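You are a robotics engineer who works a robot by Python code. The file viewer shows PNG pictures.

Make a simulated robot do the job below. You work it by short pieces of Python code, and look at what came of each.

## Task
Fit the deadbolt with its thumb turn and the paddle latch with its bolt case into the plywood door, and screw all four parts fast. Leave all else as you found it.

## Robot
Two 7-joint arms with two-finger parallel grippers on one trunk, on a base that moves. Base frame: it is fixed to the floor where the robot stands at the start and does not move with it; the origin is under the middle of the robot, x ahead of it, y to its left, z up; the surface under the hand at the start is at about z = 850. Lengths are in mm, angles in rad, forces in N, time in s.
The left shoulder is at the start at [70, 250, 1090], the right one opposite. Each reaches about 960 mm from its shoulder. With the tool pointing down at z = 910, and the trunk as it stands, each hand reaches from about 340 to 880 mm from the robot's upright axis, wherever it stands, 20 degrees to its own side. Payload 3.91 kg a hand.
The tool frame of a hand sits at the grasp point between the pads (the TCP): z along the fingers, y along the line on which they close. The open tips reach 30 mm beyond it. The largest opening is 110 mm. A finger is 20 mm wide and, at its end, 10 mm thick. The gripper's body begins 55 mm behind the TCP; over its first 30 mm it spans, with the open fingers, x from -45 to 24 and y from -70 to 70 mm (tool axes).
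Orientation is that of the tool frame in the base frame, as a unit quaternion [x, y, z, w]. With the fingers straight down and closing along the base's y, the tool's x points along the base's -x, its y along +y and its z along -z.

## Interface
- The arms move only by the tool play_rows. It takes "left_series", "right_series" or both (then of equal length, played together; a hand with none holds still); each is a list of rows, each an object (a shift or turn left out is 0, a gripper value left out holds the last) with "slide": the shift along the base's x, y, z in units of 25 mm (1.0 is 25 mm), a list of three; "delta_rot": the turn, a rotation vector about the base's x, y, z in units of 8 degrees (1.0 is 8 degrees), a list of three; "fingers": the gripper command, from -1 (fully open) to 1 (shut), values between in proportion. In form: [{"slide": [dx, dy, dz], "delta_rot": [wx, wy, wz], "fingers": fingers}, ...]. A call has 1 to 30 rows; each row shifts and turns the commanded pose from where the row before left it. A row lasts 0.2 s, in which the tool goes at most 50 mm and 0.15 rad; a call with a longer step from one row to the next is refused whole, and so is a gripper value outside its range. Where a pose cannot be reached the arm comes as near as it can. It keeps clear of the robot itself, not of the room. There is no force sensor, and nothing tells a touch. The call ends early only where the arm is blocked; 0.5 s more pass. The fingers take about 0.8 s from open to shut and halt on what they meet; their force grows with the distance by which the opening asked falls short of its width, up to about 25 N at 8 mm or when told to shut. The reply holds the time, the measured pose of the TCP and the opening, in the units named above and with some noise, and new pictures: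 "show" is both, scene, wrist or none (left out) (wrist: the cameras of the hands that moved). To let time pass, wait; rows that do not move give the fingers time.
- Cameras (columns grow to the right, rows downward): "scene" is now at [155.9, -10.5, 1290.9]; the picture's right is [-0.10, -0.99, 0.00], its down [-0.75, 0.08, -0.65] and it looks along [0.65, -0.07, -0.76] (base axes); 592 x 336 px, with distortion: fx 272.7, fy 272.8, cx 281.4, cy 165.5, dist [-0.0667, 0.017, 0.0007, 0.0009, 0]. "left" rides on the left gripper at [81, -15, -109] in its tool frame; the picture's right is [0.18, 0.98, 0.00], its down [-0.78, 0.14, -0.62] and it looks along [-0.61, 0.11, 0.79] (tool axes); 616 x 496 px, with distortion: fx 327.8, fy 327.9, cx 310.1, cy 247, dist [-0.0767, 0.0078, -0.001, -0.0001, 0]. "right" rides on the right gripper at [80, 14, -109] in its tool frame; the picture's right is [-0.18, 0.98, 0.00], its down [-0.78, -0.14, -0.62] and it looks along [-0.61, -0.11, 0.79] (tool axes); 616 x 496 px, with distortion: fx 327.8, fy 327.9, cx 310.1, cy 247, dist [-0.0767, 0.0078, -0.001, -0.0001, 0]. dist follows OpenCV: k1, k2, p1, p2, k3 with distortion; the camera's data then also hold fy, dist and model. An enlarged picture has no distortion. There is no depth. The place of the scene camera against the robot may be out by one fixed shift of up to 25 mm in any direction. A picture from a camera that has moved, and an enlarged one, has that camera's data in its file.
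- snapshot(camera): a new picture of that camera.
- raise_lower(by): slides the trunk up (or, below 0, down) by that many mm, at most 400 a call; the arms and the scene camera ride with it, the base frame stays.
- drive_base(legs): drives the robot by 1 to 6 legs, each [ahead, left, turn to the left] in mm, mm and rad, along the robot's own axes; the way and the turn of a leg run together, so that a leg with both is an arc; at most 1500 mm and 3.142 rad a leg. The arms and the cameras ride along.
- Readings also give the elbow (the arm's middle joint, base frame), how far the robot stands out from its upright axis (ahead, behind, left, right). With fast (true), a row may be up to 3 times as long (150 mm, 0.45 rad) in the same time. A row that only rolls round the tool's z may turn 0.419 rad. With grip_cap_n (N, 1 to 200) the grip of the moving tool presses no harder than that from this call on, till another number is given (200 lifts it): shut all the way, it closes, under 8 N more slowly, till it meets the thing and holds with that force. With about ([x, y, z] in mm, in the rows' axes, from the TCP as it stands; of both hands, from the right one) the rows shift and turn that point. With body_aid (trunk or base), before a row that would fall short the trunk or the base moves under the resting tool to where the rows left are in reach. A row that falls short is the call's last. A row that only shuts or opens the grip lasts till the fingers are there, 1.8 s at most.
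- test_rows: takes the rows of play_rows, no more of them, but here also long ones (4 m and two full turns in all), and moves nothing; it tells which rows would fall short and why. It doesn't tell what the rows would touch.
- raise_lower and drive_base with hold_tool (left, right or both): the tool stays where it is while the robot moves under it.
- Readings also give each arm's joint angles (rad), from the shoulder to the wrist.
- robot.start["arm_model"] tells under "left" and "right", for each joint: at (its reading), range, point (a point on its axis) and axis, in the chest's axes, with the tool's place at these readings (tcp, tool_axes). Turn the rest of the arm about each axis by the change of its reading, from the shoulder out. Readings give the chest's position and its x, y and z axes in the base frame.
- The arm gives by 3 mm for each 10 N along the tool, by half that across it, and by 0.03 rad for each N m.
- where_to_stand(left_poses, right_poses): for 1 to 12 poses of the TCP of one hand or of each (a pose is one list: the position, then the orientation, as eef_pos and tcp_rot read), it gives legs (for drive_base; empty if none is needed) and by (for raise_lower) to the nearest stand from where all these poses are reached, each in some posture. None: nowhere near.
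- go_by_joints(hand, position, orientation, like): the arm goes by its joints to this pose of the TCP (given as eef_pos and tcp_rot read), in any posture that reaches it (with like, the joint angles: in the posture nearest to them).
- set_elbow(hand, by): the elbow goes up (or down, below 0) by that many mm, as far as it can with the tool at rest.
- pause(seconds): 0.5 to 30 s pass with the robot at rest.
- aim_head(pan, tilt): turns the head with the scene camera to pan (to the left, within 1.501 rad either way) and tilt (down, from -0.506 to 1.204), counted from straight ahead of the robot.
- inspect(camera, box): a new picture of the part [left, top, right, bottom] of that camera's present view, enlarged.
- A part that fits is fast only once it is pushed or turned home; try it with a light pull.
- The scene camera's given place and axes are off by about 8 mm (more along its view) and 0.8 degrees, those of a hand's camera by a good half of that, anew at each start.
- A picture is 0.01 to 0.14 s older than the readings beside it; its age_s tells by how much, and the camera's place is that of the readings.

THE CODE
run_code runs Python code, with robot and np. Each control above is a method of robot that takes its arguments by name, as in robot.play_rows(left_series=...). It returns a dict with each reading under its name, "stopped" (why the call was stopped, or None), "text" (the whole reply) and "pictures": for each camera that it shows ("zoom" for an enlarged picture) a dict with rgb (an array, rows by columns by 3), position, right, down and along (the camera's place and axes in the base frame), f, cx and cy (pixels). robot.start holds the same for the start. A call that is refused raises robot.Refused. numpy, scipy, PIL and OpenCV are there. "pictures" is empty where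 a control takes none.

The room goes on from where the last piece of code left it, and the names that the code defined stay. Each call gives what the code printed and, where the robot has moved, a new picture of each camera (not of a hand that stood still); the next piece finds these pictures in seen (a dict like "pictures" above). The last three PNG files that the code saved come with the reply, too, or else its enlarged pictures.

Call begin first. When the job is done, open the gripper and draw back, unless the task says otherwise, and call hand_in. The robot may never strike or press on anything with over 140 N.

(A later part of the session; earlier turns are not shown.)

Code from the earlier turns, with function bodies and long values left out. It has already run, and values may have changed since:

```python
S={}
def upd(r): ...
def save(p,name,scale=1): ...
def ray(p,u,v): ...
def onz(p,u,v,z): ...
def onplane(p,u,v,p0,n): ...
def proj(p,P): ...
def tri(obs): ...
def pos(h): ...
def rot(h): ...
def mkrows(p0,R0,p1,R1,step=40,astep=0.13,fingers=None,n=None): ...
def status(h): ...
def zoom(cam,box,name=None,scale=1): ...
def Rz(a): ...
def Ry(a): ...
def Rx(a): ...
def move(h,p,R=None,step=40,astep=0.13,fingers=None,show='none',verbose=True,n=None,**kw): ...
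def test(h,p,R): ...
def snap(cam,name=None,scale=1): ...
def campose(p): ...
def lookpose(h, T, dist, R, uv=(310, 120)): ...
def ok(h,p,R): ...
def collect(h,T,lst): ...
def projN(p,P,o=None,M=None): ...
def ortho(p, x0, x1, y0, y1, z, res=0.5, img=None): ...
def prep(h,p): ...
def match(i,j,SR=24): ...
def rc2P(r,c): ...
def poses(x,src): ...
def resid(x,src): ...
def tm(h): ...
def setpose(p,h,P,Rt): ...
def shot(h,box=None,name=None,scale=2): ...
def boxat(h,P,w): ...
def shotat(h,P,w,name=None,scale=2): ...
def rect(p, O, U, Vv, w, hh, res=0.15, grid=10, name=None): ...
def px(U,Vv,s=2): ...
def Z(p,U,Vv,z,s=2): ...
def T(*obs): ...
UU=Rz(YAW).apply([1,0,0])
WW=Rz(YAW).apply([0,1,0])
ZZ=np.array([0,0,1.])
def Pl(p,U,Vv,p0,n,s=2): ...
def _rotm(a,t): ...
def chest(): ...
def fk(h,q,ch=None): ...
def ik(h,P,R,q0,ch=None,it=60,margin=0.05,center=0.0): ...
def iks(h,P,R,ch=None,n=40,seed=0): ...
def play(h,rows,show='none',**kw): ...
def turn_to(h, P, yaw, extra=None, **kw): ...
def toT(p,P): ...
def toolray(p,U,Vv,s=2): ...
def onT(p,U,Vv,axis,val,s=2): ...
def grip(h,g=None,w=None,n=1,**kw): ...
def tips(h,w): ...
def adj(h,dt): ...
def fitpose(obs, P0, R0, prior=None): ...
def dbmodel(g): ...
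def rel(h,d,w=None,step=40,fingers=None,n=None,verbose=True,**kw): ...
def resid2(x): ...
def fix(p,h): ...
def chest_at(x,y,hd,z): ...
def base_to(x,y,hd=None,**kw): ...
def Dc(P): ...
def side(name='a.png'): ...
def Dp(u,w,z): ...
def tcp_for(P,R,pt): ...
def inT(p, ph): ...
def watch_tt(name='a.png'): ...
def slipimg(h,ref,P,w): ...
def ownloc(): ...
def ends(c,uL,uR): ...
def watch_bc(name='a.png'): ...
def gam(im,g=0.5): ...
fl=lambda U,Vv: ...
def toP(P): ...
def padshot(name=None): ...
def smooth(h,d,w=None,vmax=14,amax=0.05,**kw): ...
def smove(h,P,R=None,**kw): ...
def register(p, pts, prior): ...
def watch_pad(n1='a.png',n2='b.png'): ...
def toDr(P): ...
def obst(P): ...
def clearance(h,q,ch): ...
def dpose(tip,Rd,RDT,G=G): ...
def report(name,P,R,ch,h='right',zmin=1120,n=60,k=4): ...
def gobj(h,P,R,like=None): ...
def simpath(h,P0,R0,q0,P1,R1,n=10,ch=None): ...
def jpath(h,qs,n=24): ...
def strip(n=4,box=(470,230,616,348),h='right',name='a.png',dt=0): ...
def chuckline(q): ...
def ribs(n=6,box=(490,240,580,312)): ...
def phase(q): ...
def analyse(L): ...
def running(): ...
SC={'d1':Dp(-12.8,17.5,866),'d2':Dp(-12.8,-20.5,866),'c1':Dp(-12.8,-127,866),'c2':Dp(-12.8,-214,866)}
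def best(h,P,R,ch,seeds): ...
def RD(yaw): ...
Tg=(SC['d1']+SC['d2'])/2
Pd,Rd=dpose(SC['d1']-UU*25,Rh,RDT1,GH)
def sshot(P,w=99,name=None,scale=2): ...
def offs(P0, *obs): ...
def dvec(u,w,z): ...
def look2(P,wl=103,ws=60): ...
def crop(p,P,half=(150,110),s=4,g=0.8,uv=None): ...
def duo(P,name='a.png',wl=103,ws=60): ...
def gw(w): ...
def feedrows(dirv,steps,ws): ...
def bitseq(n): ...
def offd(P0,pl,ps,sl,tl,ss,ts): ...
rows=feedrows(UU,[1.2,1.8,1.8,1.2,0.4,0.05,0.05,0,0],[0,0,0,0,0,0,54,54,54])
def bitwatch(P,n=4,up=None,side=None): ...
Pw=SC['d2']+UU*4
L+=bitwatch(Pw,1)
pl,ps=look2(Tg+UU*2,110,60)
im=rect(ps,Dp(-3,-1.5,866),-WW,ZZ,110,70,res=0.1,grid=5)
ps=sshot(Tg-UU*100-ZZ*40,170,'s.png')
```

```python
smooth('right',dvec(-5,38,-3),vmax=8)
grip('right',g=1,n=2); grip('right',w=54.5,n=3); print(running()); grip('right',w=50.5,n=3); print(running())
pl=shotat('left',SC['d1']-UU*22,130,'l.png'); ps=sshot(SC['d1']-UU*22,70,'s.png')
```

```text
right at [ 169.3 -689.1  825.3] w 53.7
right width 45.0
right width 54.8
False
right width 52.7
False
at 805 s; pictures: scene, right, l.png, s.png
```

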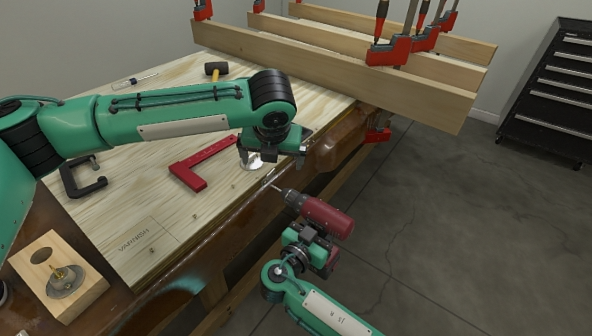

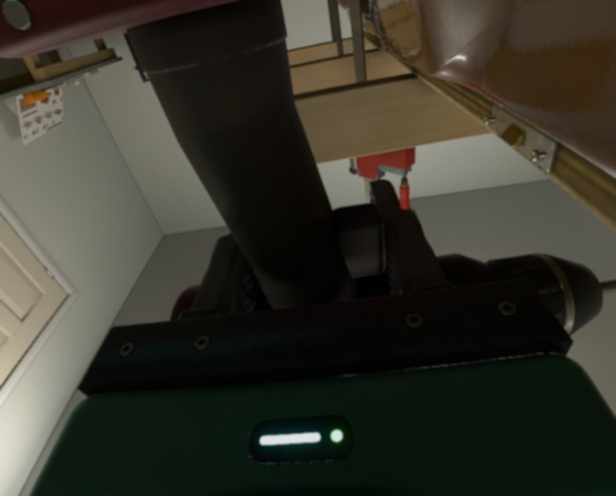

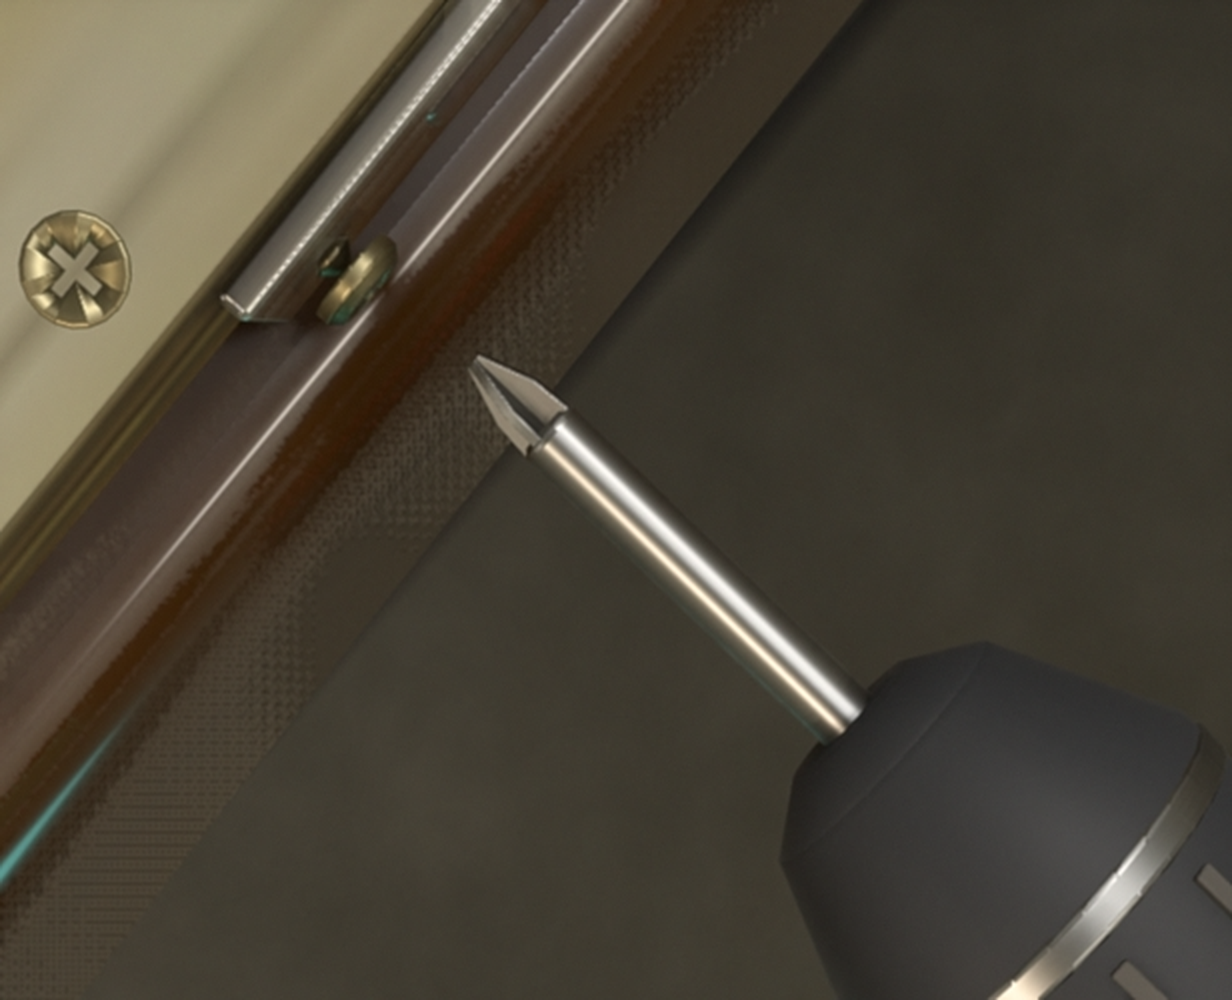

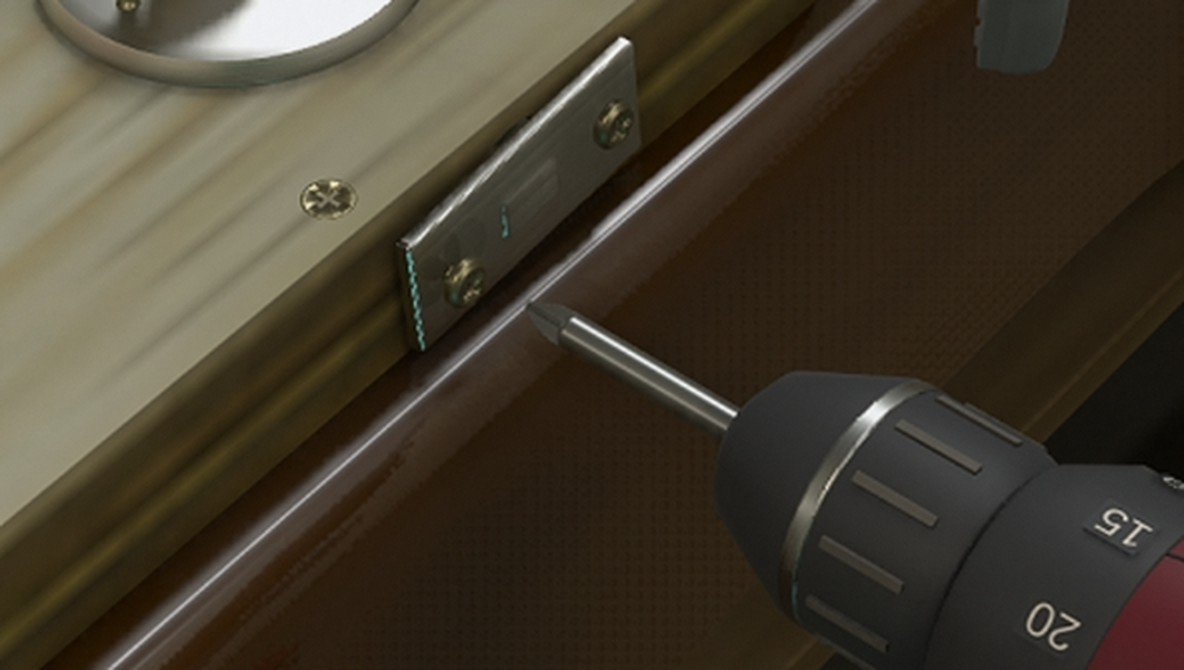

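```python
P0=SC['d1']+UU*5
t,e=offs(P0,(pl,(370,290),(475,361)),(ps,(471,286),(529,306))); print(t,e)
b,e=offs(P0,(pl,(370,290),(845,728)),(ps,(471,286),(731,420))); print(b,e)
d=(t-b); print(np.linalg.norm(d),np.degrees(d/np.linalg.norm(d)))
smooth('right',dvec(-t[0]-1.5,-t[1],-t[2]),vmax=3)
pl,ps,im=duo(P0)
```

```text
[-10.28  -1.67   0.27] 1.299260586718674
[-53.51  -0.14   2.2 ] 1.0208984649939339
43.293189446794194 [57.2  -2.02 -2.55]
right at [ 178.7 -688.2  824.8] w 52.7
at 806 s; pictures: scene, right, a.png
```

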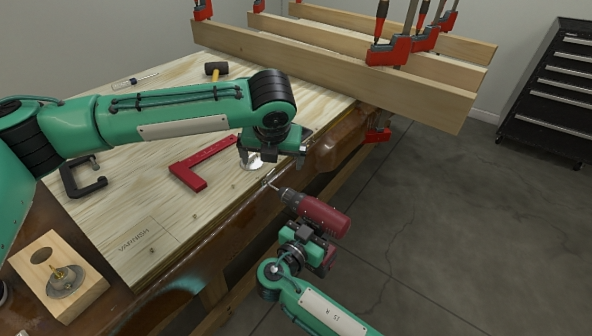

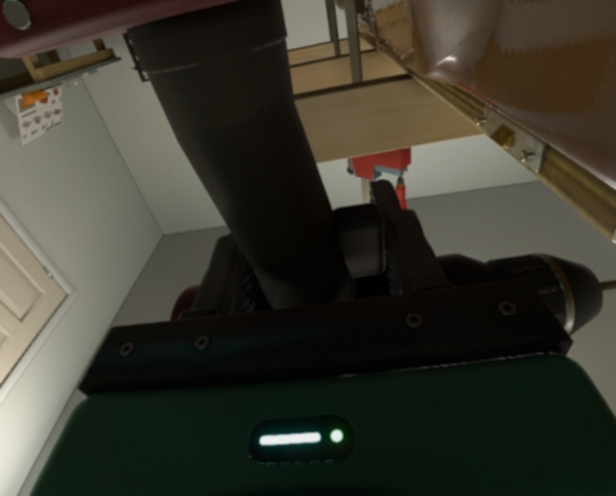

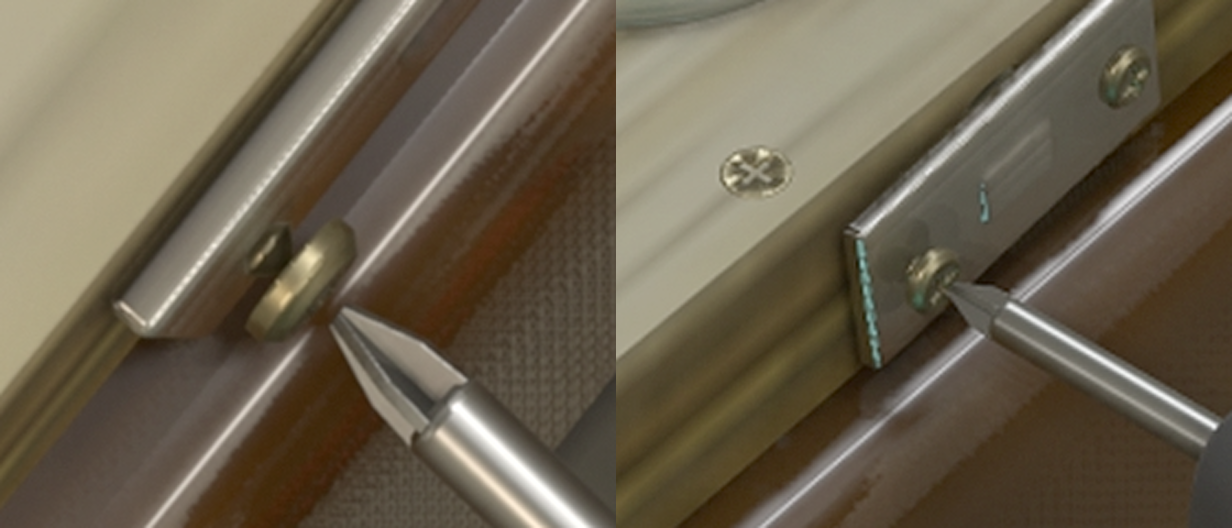

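```python
smooth('right',dvec(3.8,0,0.6),vmax=2)
pl,ps,im1=duo(P0,None)
r=play('right',feedrows(UU,[0.4,0.3],[0,0])); print(pos('right'),S['right_width'],S['t'])
L=bitwatch(P0+UU*2,3)
r=play('right',feedrows(UU,[0.05,0,0],[54,54,54])); print(pos('right'),S['right_width'],S['t'],running())
L+=bitwatch(P0+UU*2,1)
save(np.hstack([gam(rect(q,P0+UU*2,-WW,UU,18,26,res=0.06,grid=0),0.8) for q in L]),'b.png')
pl,ps,im2=duo(P0,None); save(np.vstack([im1,im2]),'a.png')
ps=sshot(Tg+UU*5,60); im=rect(ps,Dp(-3,-1.5,866),-WW,ZZ,110,70,res=0.1,grid=5); save(gam(im,0.7),'c.png')
```

```text
right at [ 181.1 -687.9  824.5] w 52.7
[ 180.6 -689.7  824.3] 44.5 808.7
[ 183.3 -688.2  824.4] 55.6 810.0 False
at 810 s; pictures: scene, right, b.png, a.png, c.png
```

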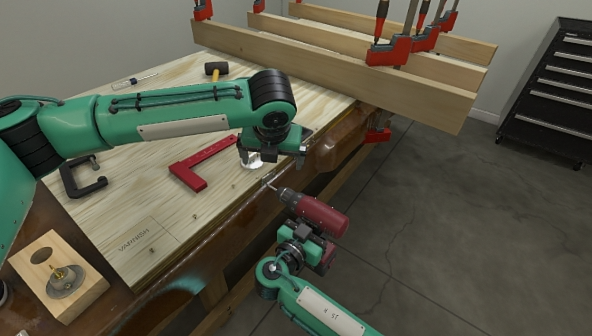

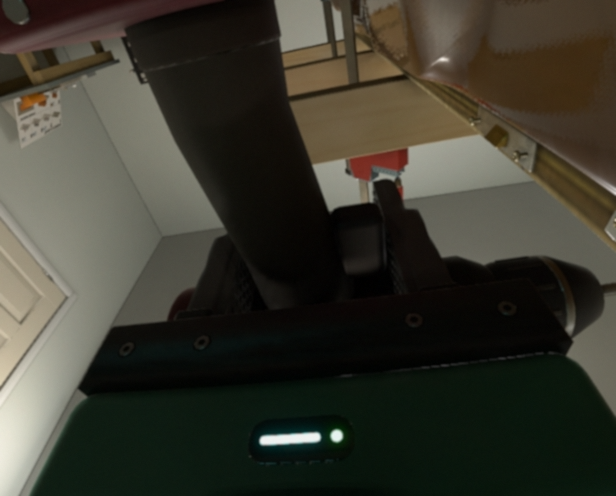

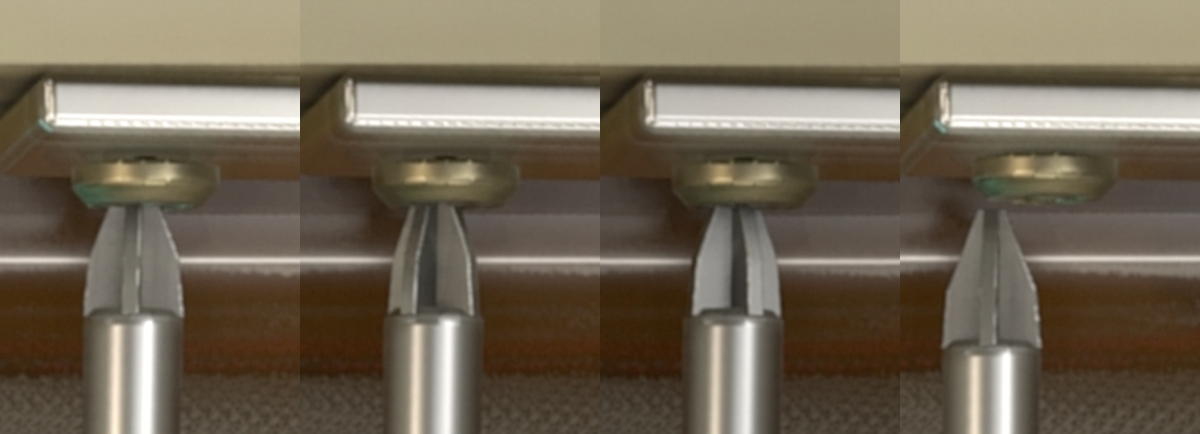

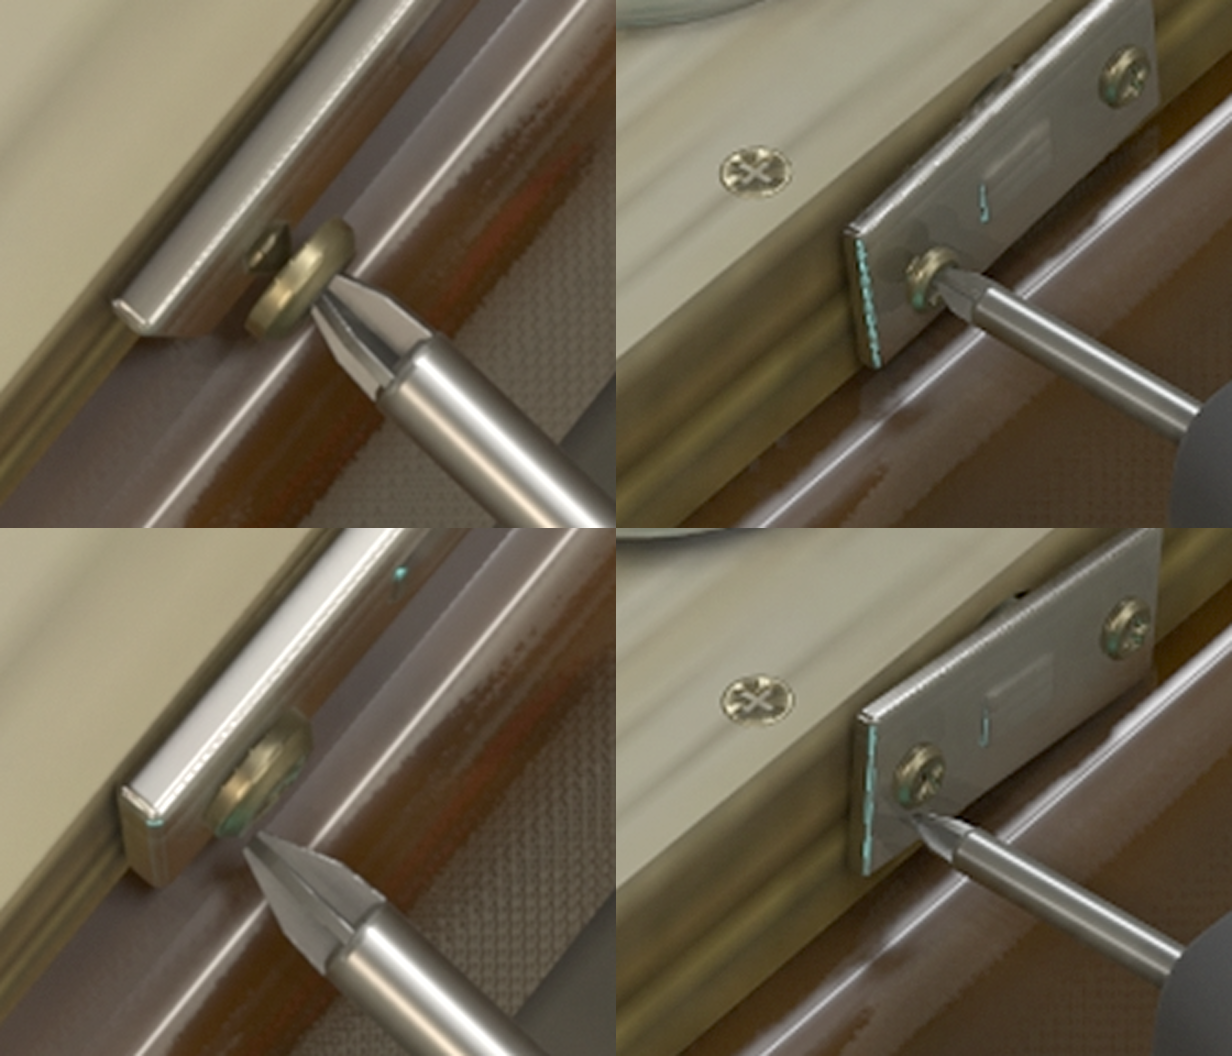

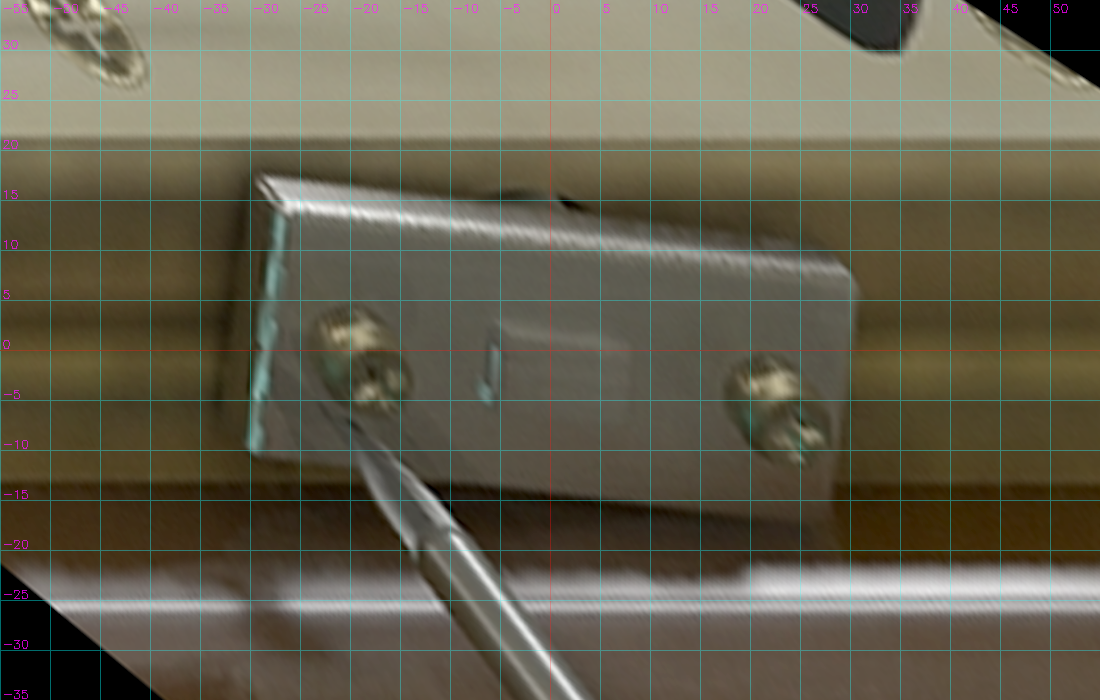

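```python
smooth('right',dvec(-8,0,0),vmax=4)
pl=shotat('left',Dp(30,0,880),230,'l.png'); ps=sshot(Dp(30,0,880),90,'s.png'); save(gam(ps['rgb'],0.75),'s.png',2)
pl=shotat('left',Tg+UU*8,103,'l2.png')
```

```text
right at [ 173.9 -687.6  824.1] w 55.6
at 811 s; pictures: scene, right, l.png, s.png, l2.png
```

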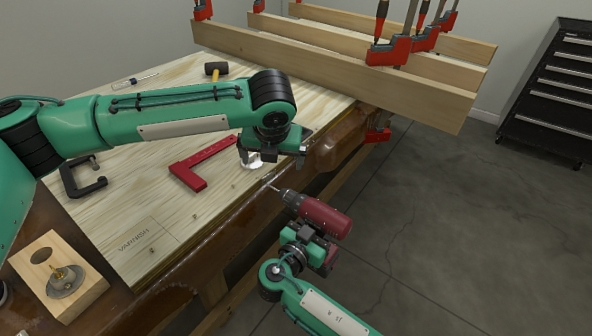

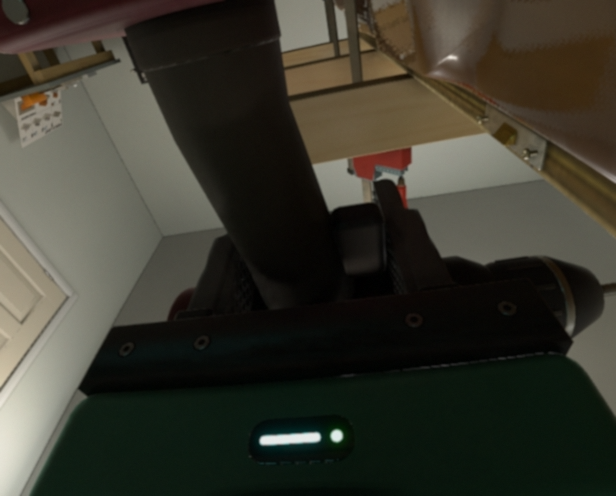

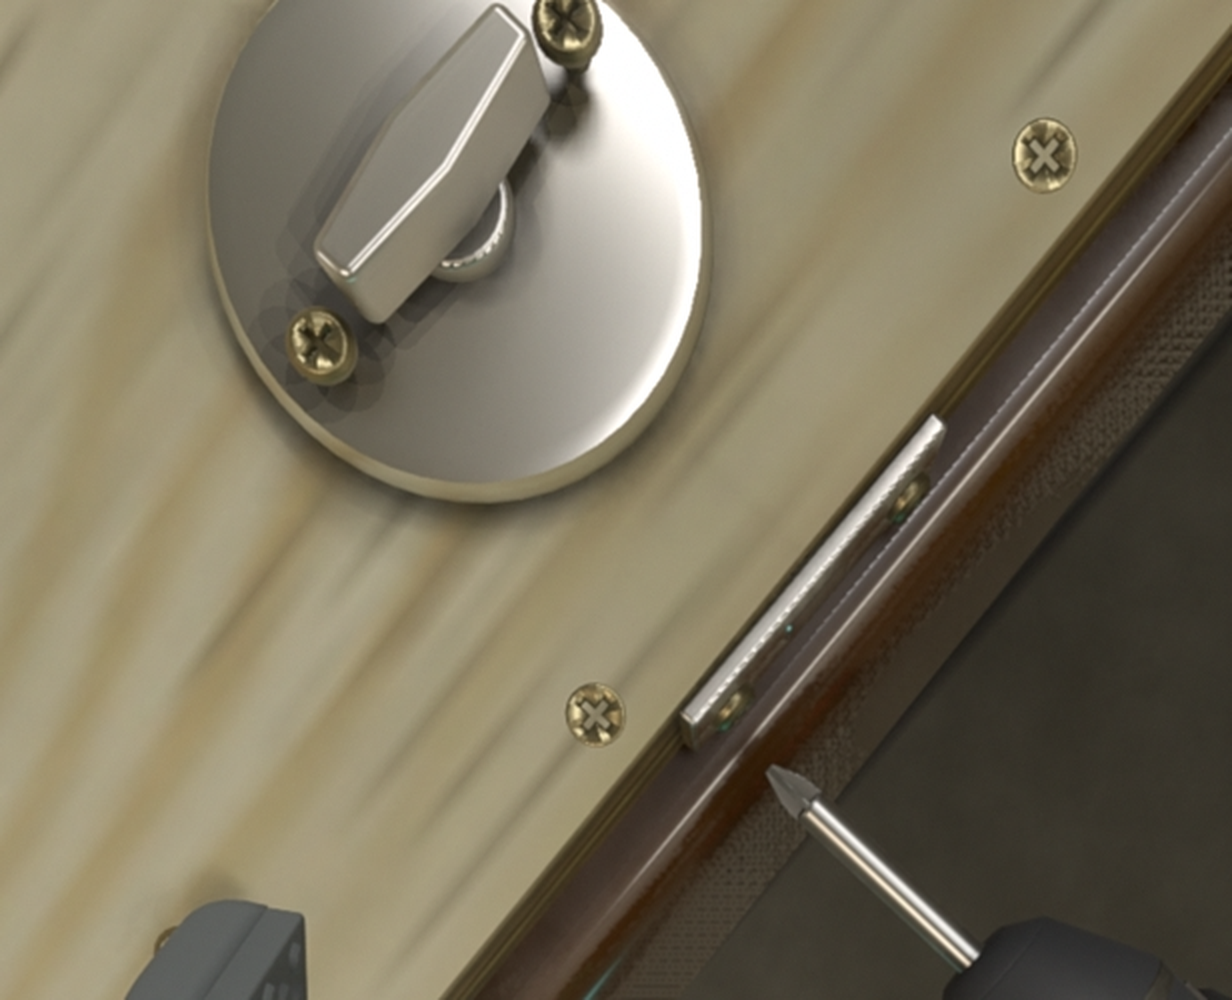

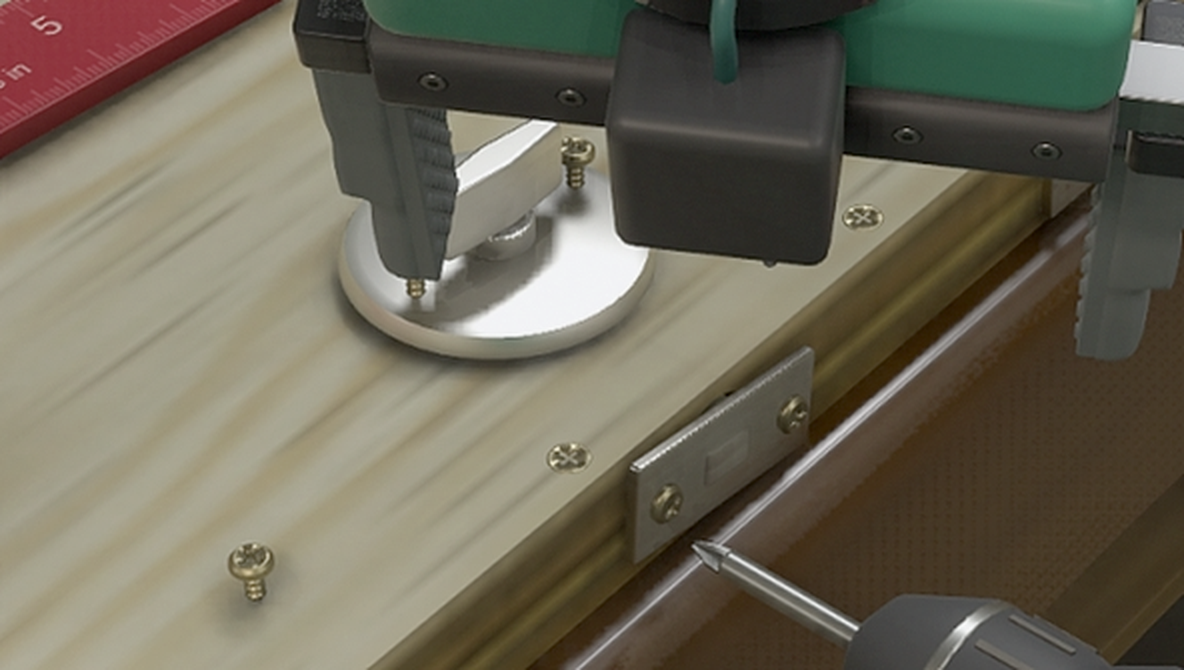

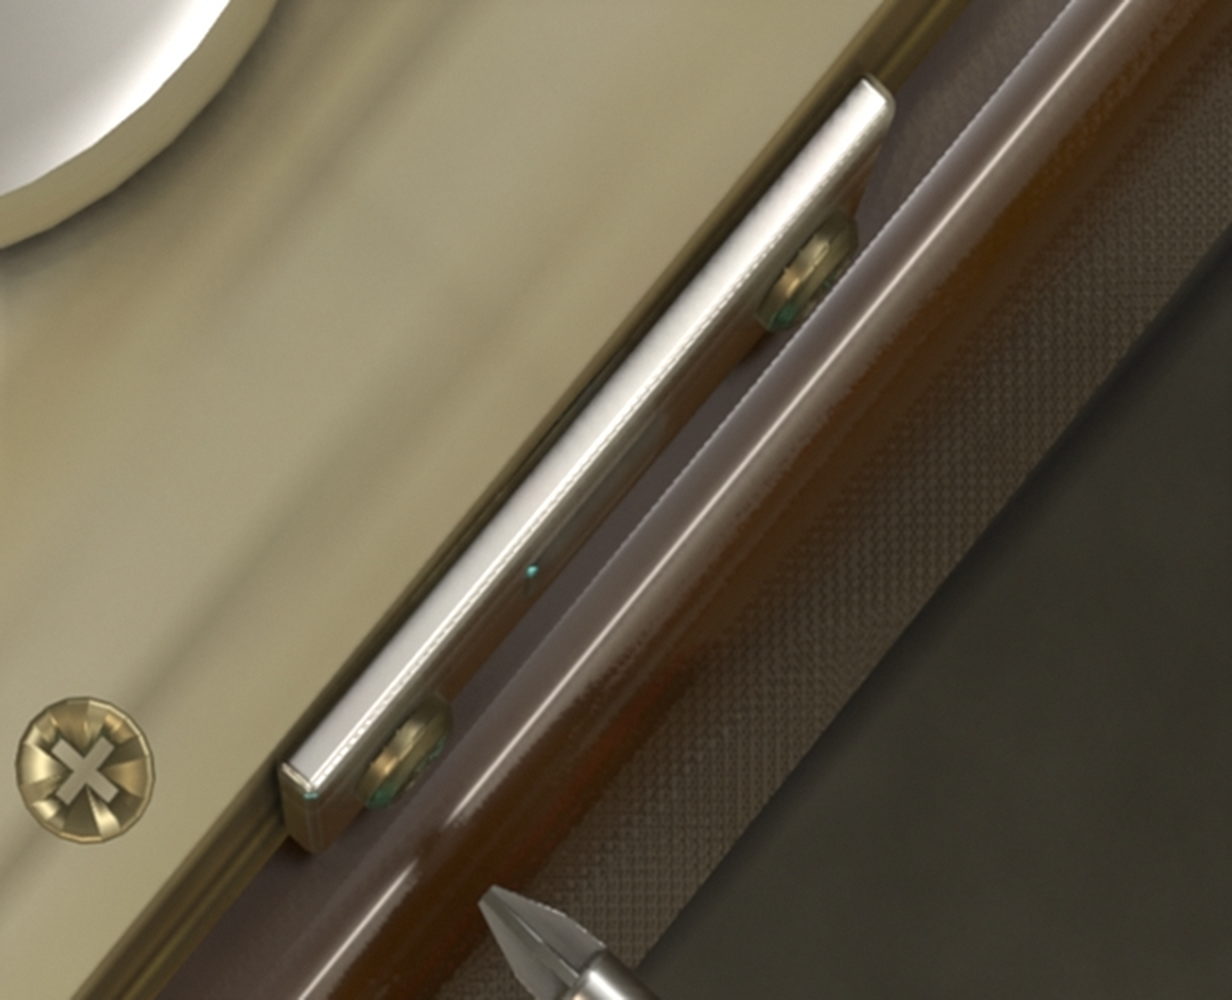

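```python
grip('right',w=50.5,n=3); print(running())
smooth('right',dvec(1.5,-2,3.5),vmax=3)
P0=SC['d1']+UU*7+ZZ*2
pl,ps,im=duo(P0)
```

```text
right width 52.9
False
right at [ 175.8 -689.8  828.2] w 52.9
at 813 s; pictures: scene, right, a.png
```

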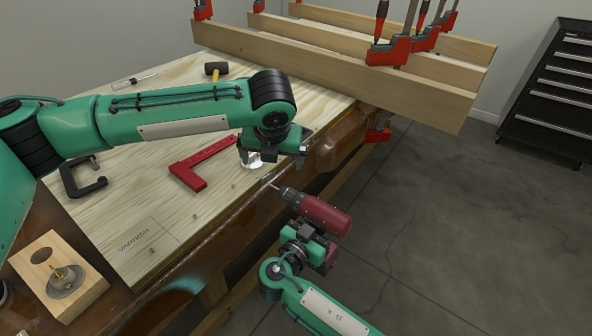

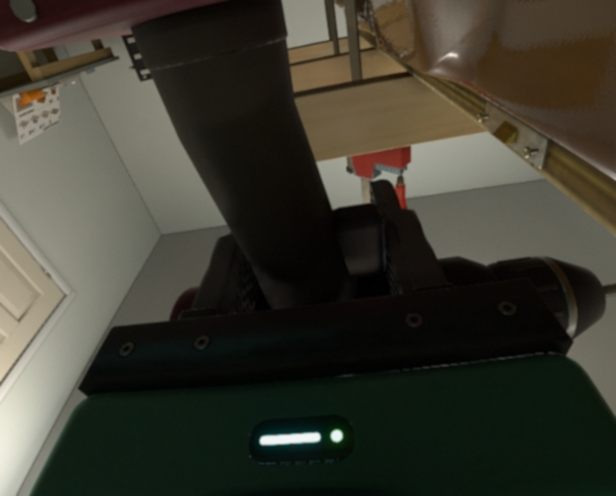

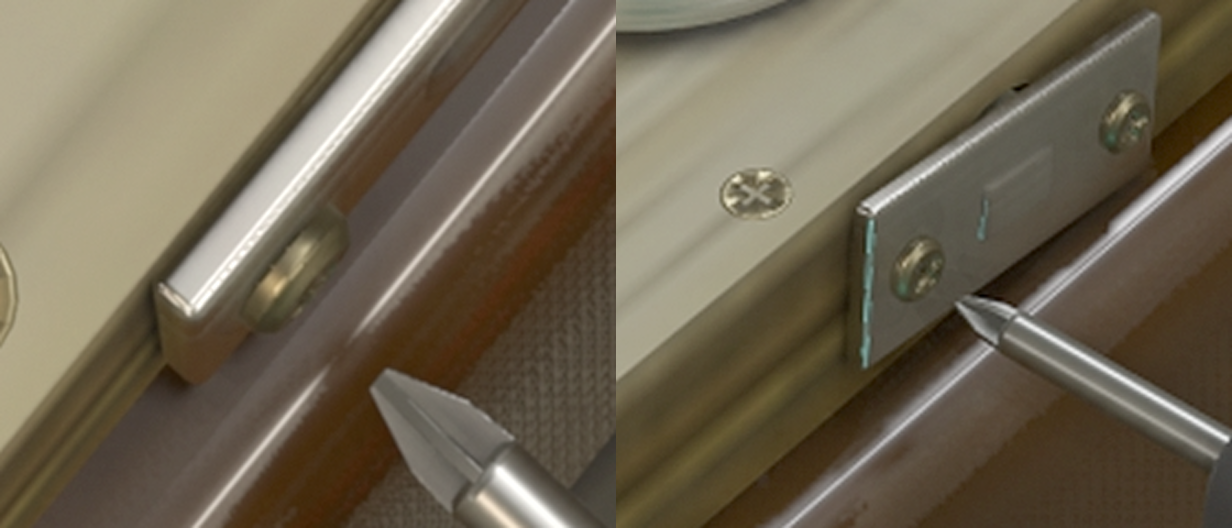

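```python
t=offd(P0,pl,ps,(311,283),(379,378),(927,273),(958,303))
smooth('right',dvec(-t[0]-1.0,-t[1],-t[2]),vmax=3)
smooth('right',dvec(3.8,0,0),vmax=2)
pl,ps,im1=duo(P0,None)
smooth('right',dvec(0,0,-3.5),vmax=2)
pl,ps,im2=duo(P0,None); save(np.vstack([im1,im2]),'a.png')
ps=sshot(Tg+UU*5,60); im=rect(ps,Dp(-3,-1.5,866),-WW,ZZ,110,70,res=0.1,grid=5); save(gam(im,0.7),'c.png')
```

```text
offset [-6.5   1.4  -0.34] res 0.78
right at [ 181.  -692.5  832. ] w 52.9
right at [ 182.2 -693.6  830.3] w 52.9
right at [ 183.4 -692.8  829.2] w 52.9
at 818 s; pictures: scene, right, a.png, c.png
```

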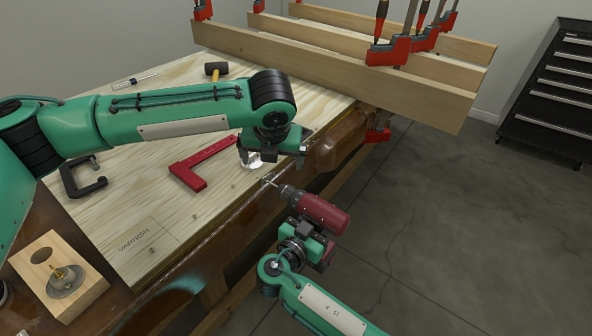

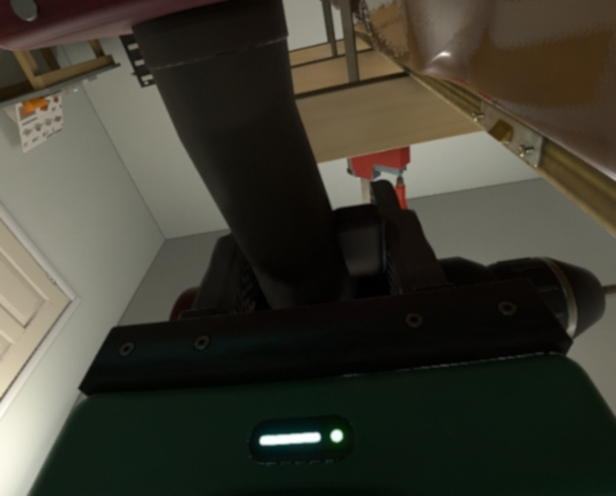

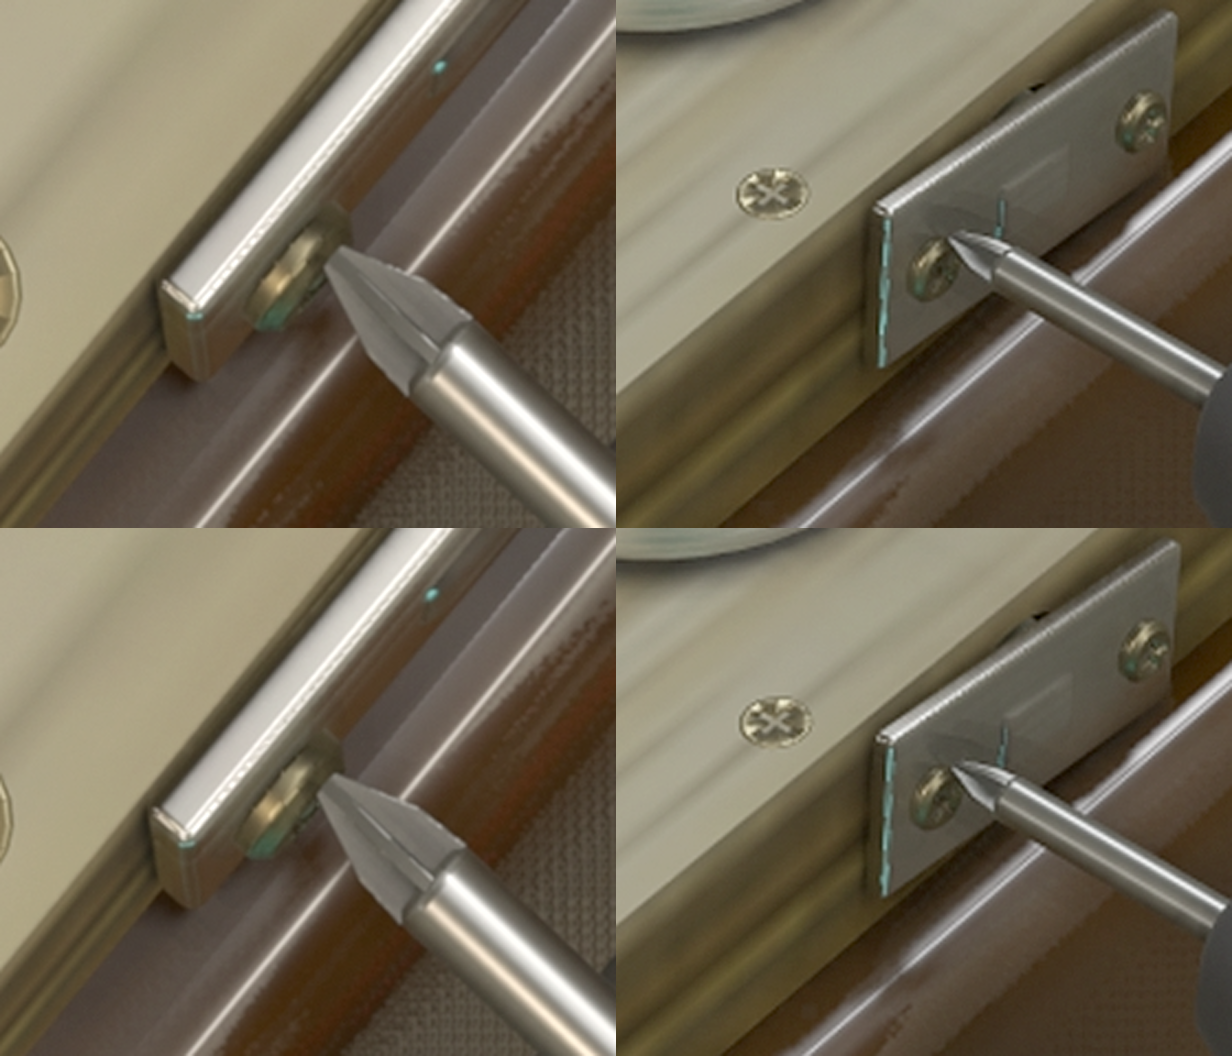

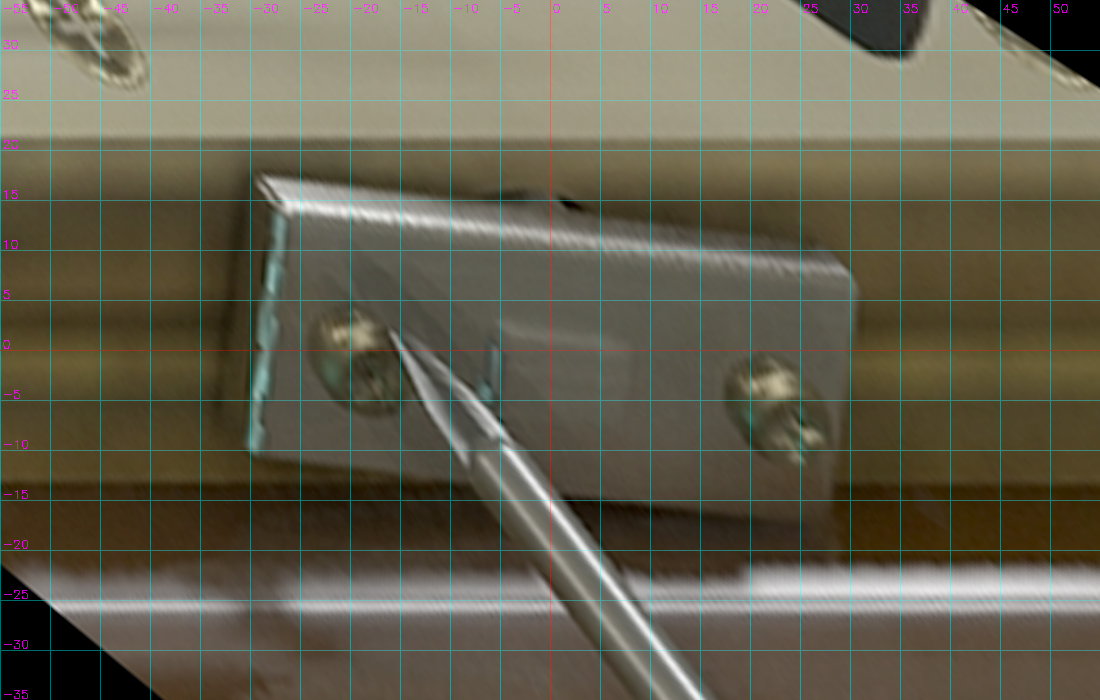

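```python
smooth('right',dvec(-5.5,1.5,0),vmax=2)
pl,ps,im=duo(P0); print(S['chest position'],S['right_joint angles'])
```

```text
right at [ 177.5 -690.3  826.2] w 52.9
[-84.2, -136.2, 1161.2] [0.499, 0.042, -1.108, 1.47, -1.108, -1.593, 1.487]
at 820 s; pictures: scene, right, a.png
```

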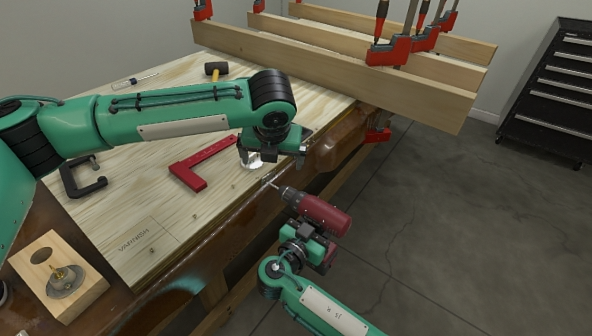

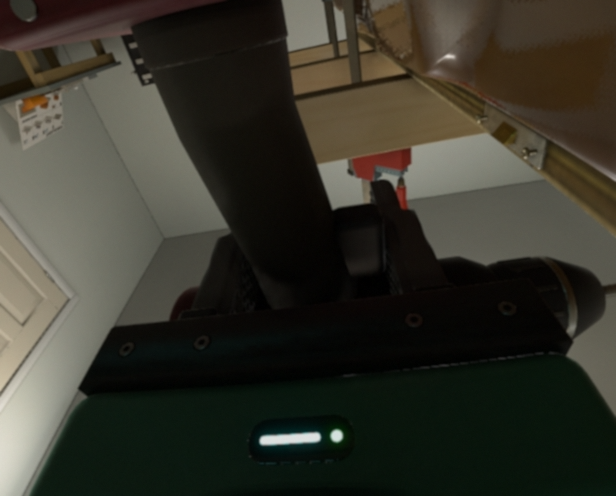

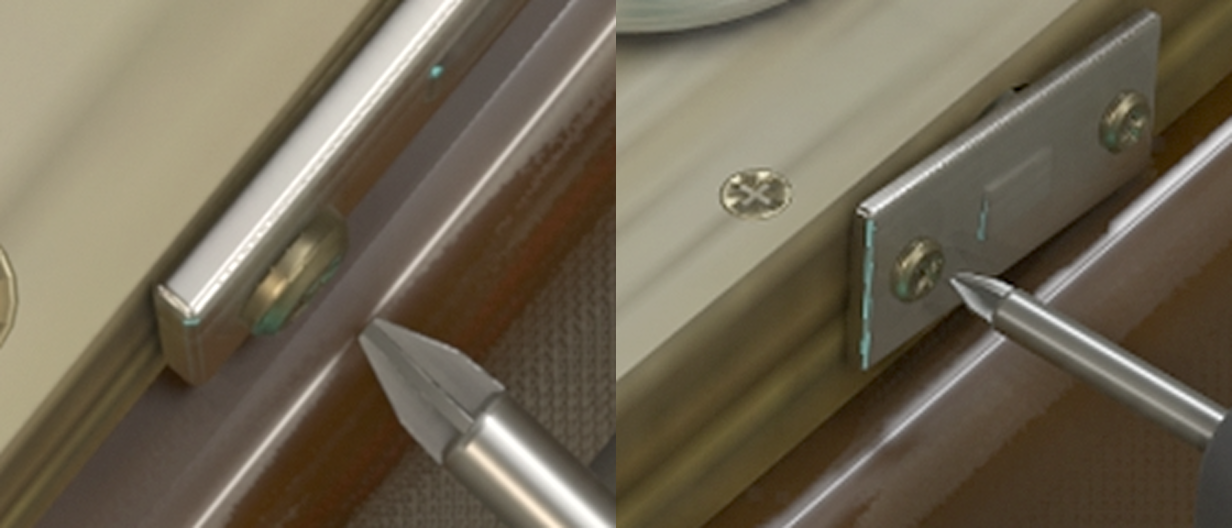

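```python
t=offd(P0,pl,ps,(311,283),(368,328),(927,273),(952,279))
smooth('right',dvec(-t[0]-1.0,-t[1],-t[2]),vmax=2)
pl,ps,im=duo(P0)
```

```text
offset [-4.26 -0.29  1.21] res 0.99
right at [ 180.3 -692.5  825.4] w 52.9
at 821 s; pictures: scene, right, a.png
```

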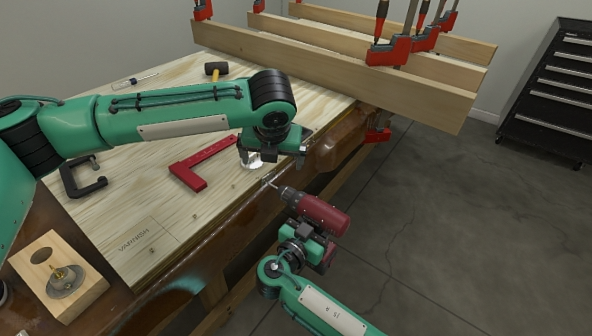

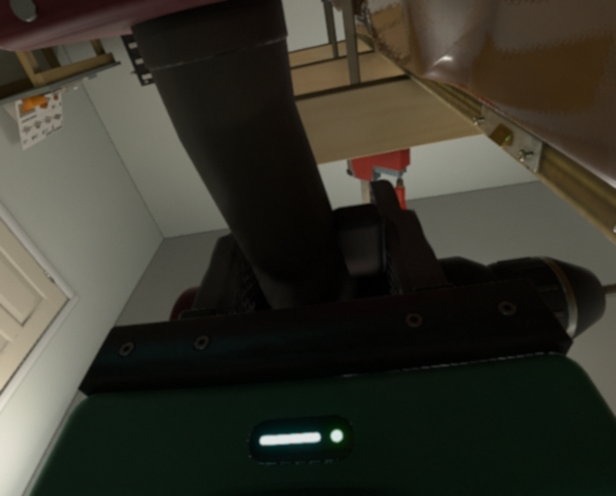

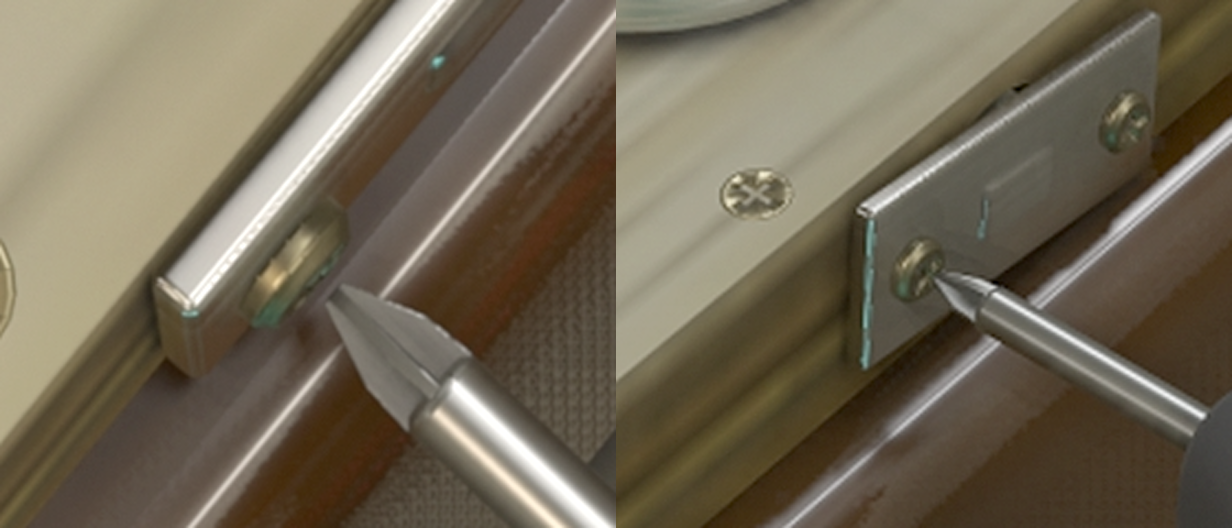

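```python
smooth('right',dvec(4.3,0.2,0),vmax=2)
pl,ps,im1=duo(P0,None)
smooth('right',dvec(0,0,-4),vmax=2)
pl,ps,im2=duo(P0,None); save(np.vstack([im1,im2]),'a.png'); print(np.degrees((rot('right')*Rd.inv()).as_rotvec()))
```

```text
right at [ 184.2 -691.7  825.4] w 52.9
right at [ 185.3 -691.2  823.5] w 52.9
[ 0.27 -0.98  0.16]
at 823 s; pictures: scene, right, a.png
```

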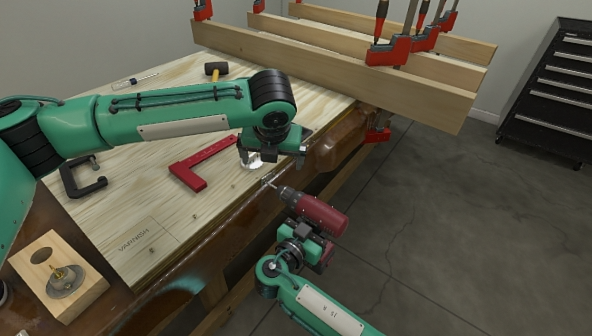

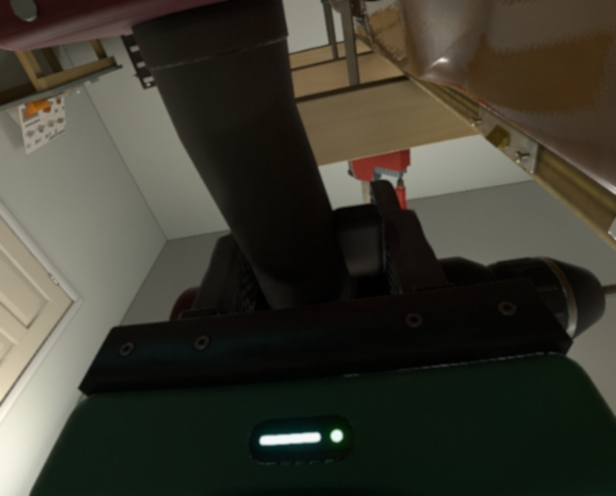

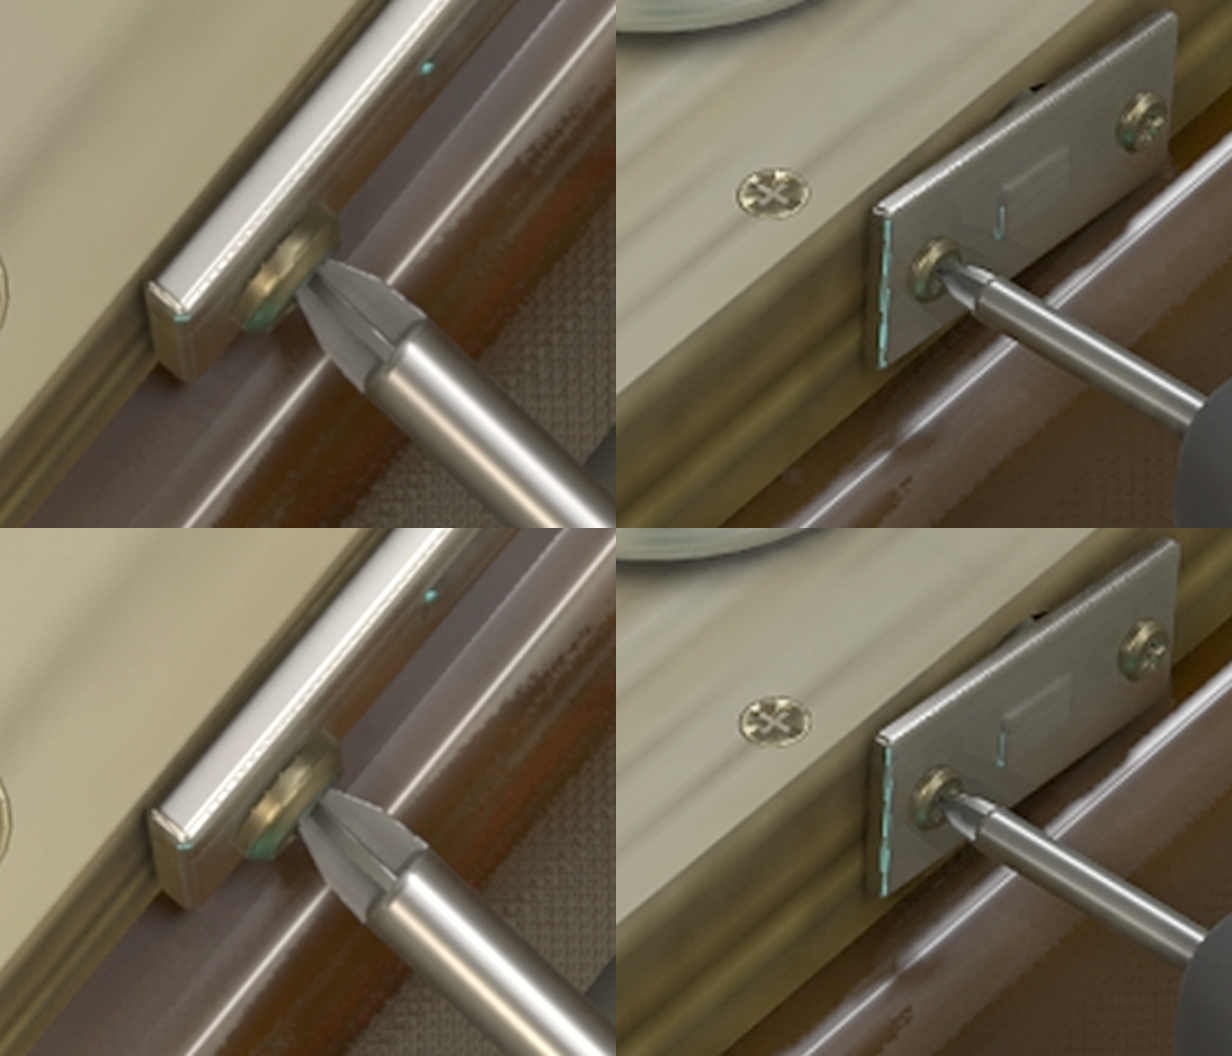

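```python
smooth('right',dvec(0.5,0,-4),vmax=2)
pl,ps,im1=duo(P0,None); print(np.degrees((rot('right')*Rd.inv()).as_rotvec()))
smooth('right',dvec(-0.5,0,8),vmax=3)
pl,ps,im2=duo(P0,None); save(np.vstack([im1,im2]),'a.png'); print(np.degrees((rot('right')*Rd.inv()).as_rotvec()),running())
```

```text
right at [ 186.  -691.   817.5] w 52.8
[-0.25 -1.03  0.22]
right at [ 183.7 -690.5  822.9] w 52.8
[-0.23 -0.22  0.11] False
at 826 s; pictures: scene, right, a.png
```

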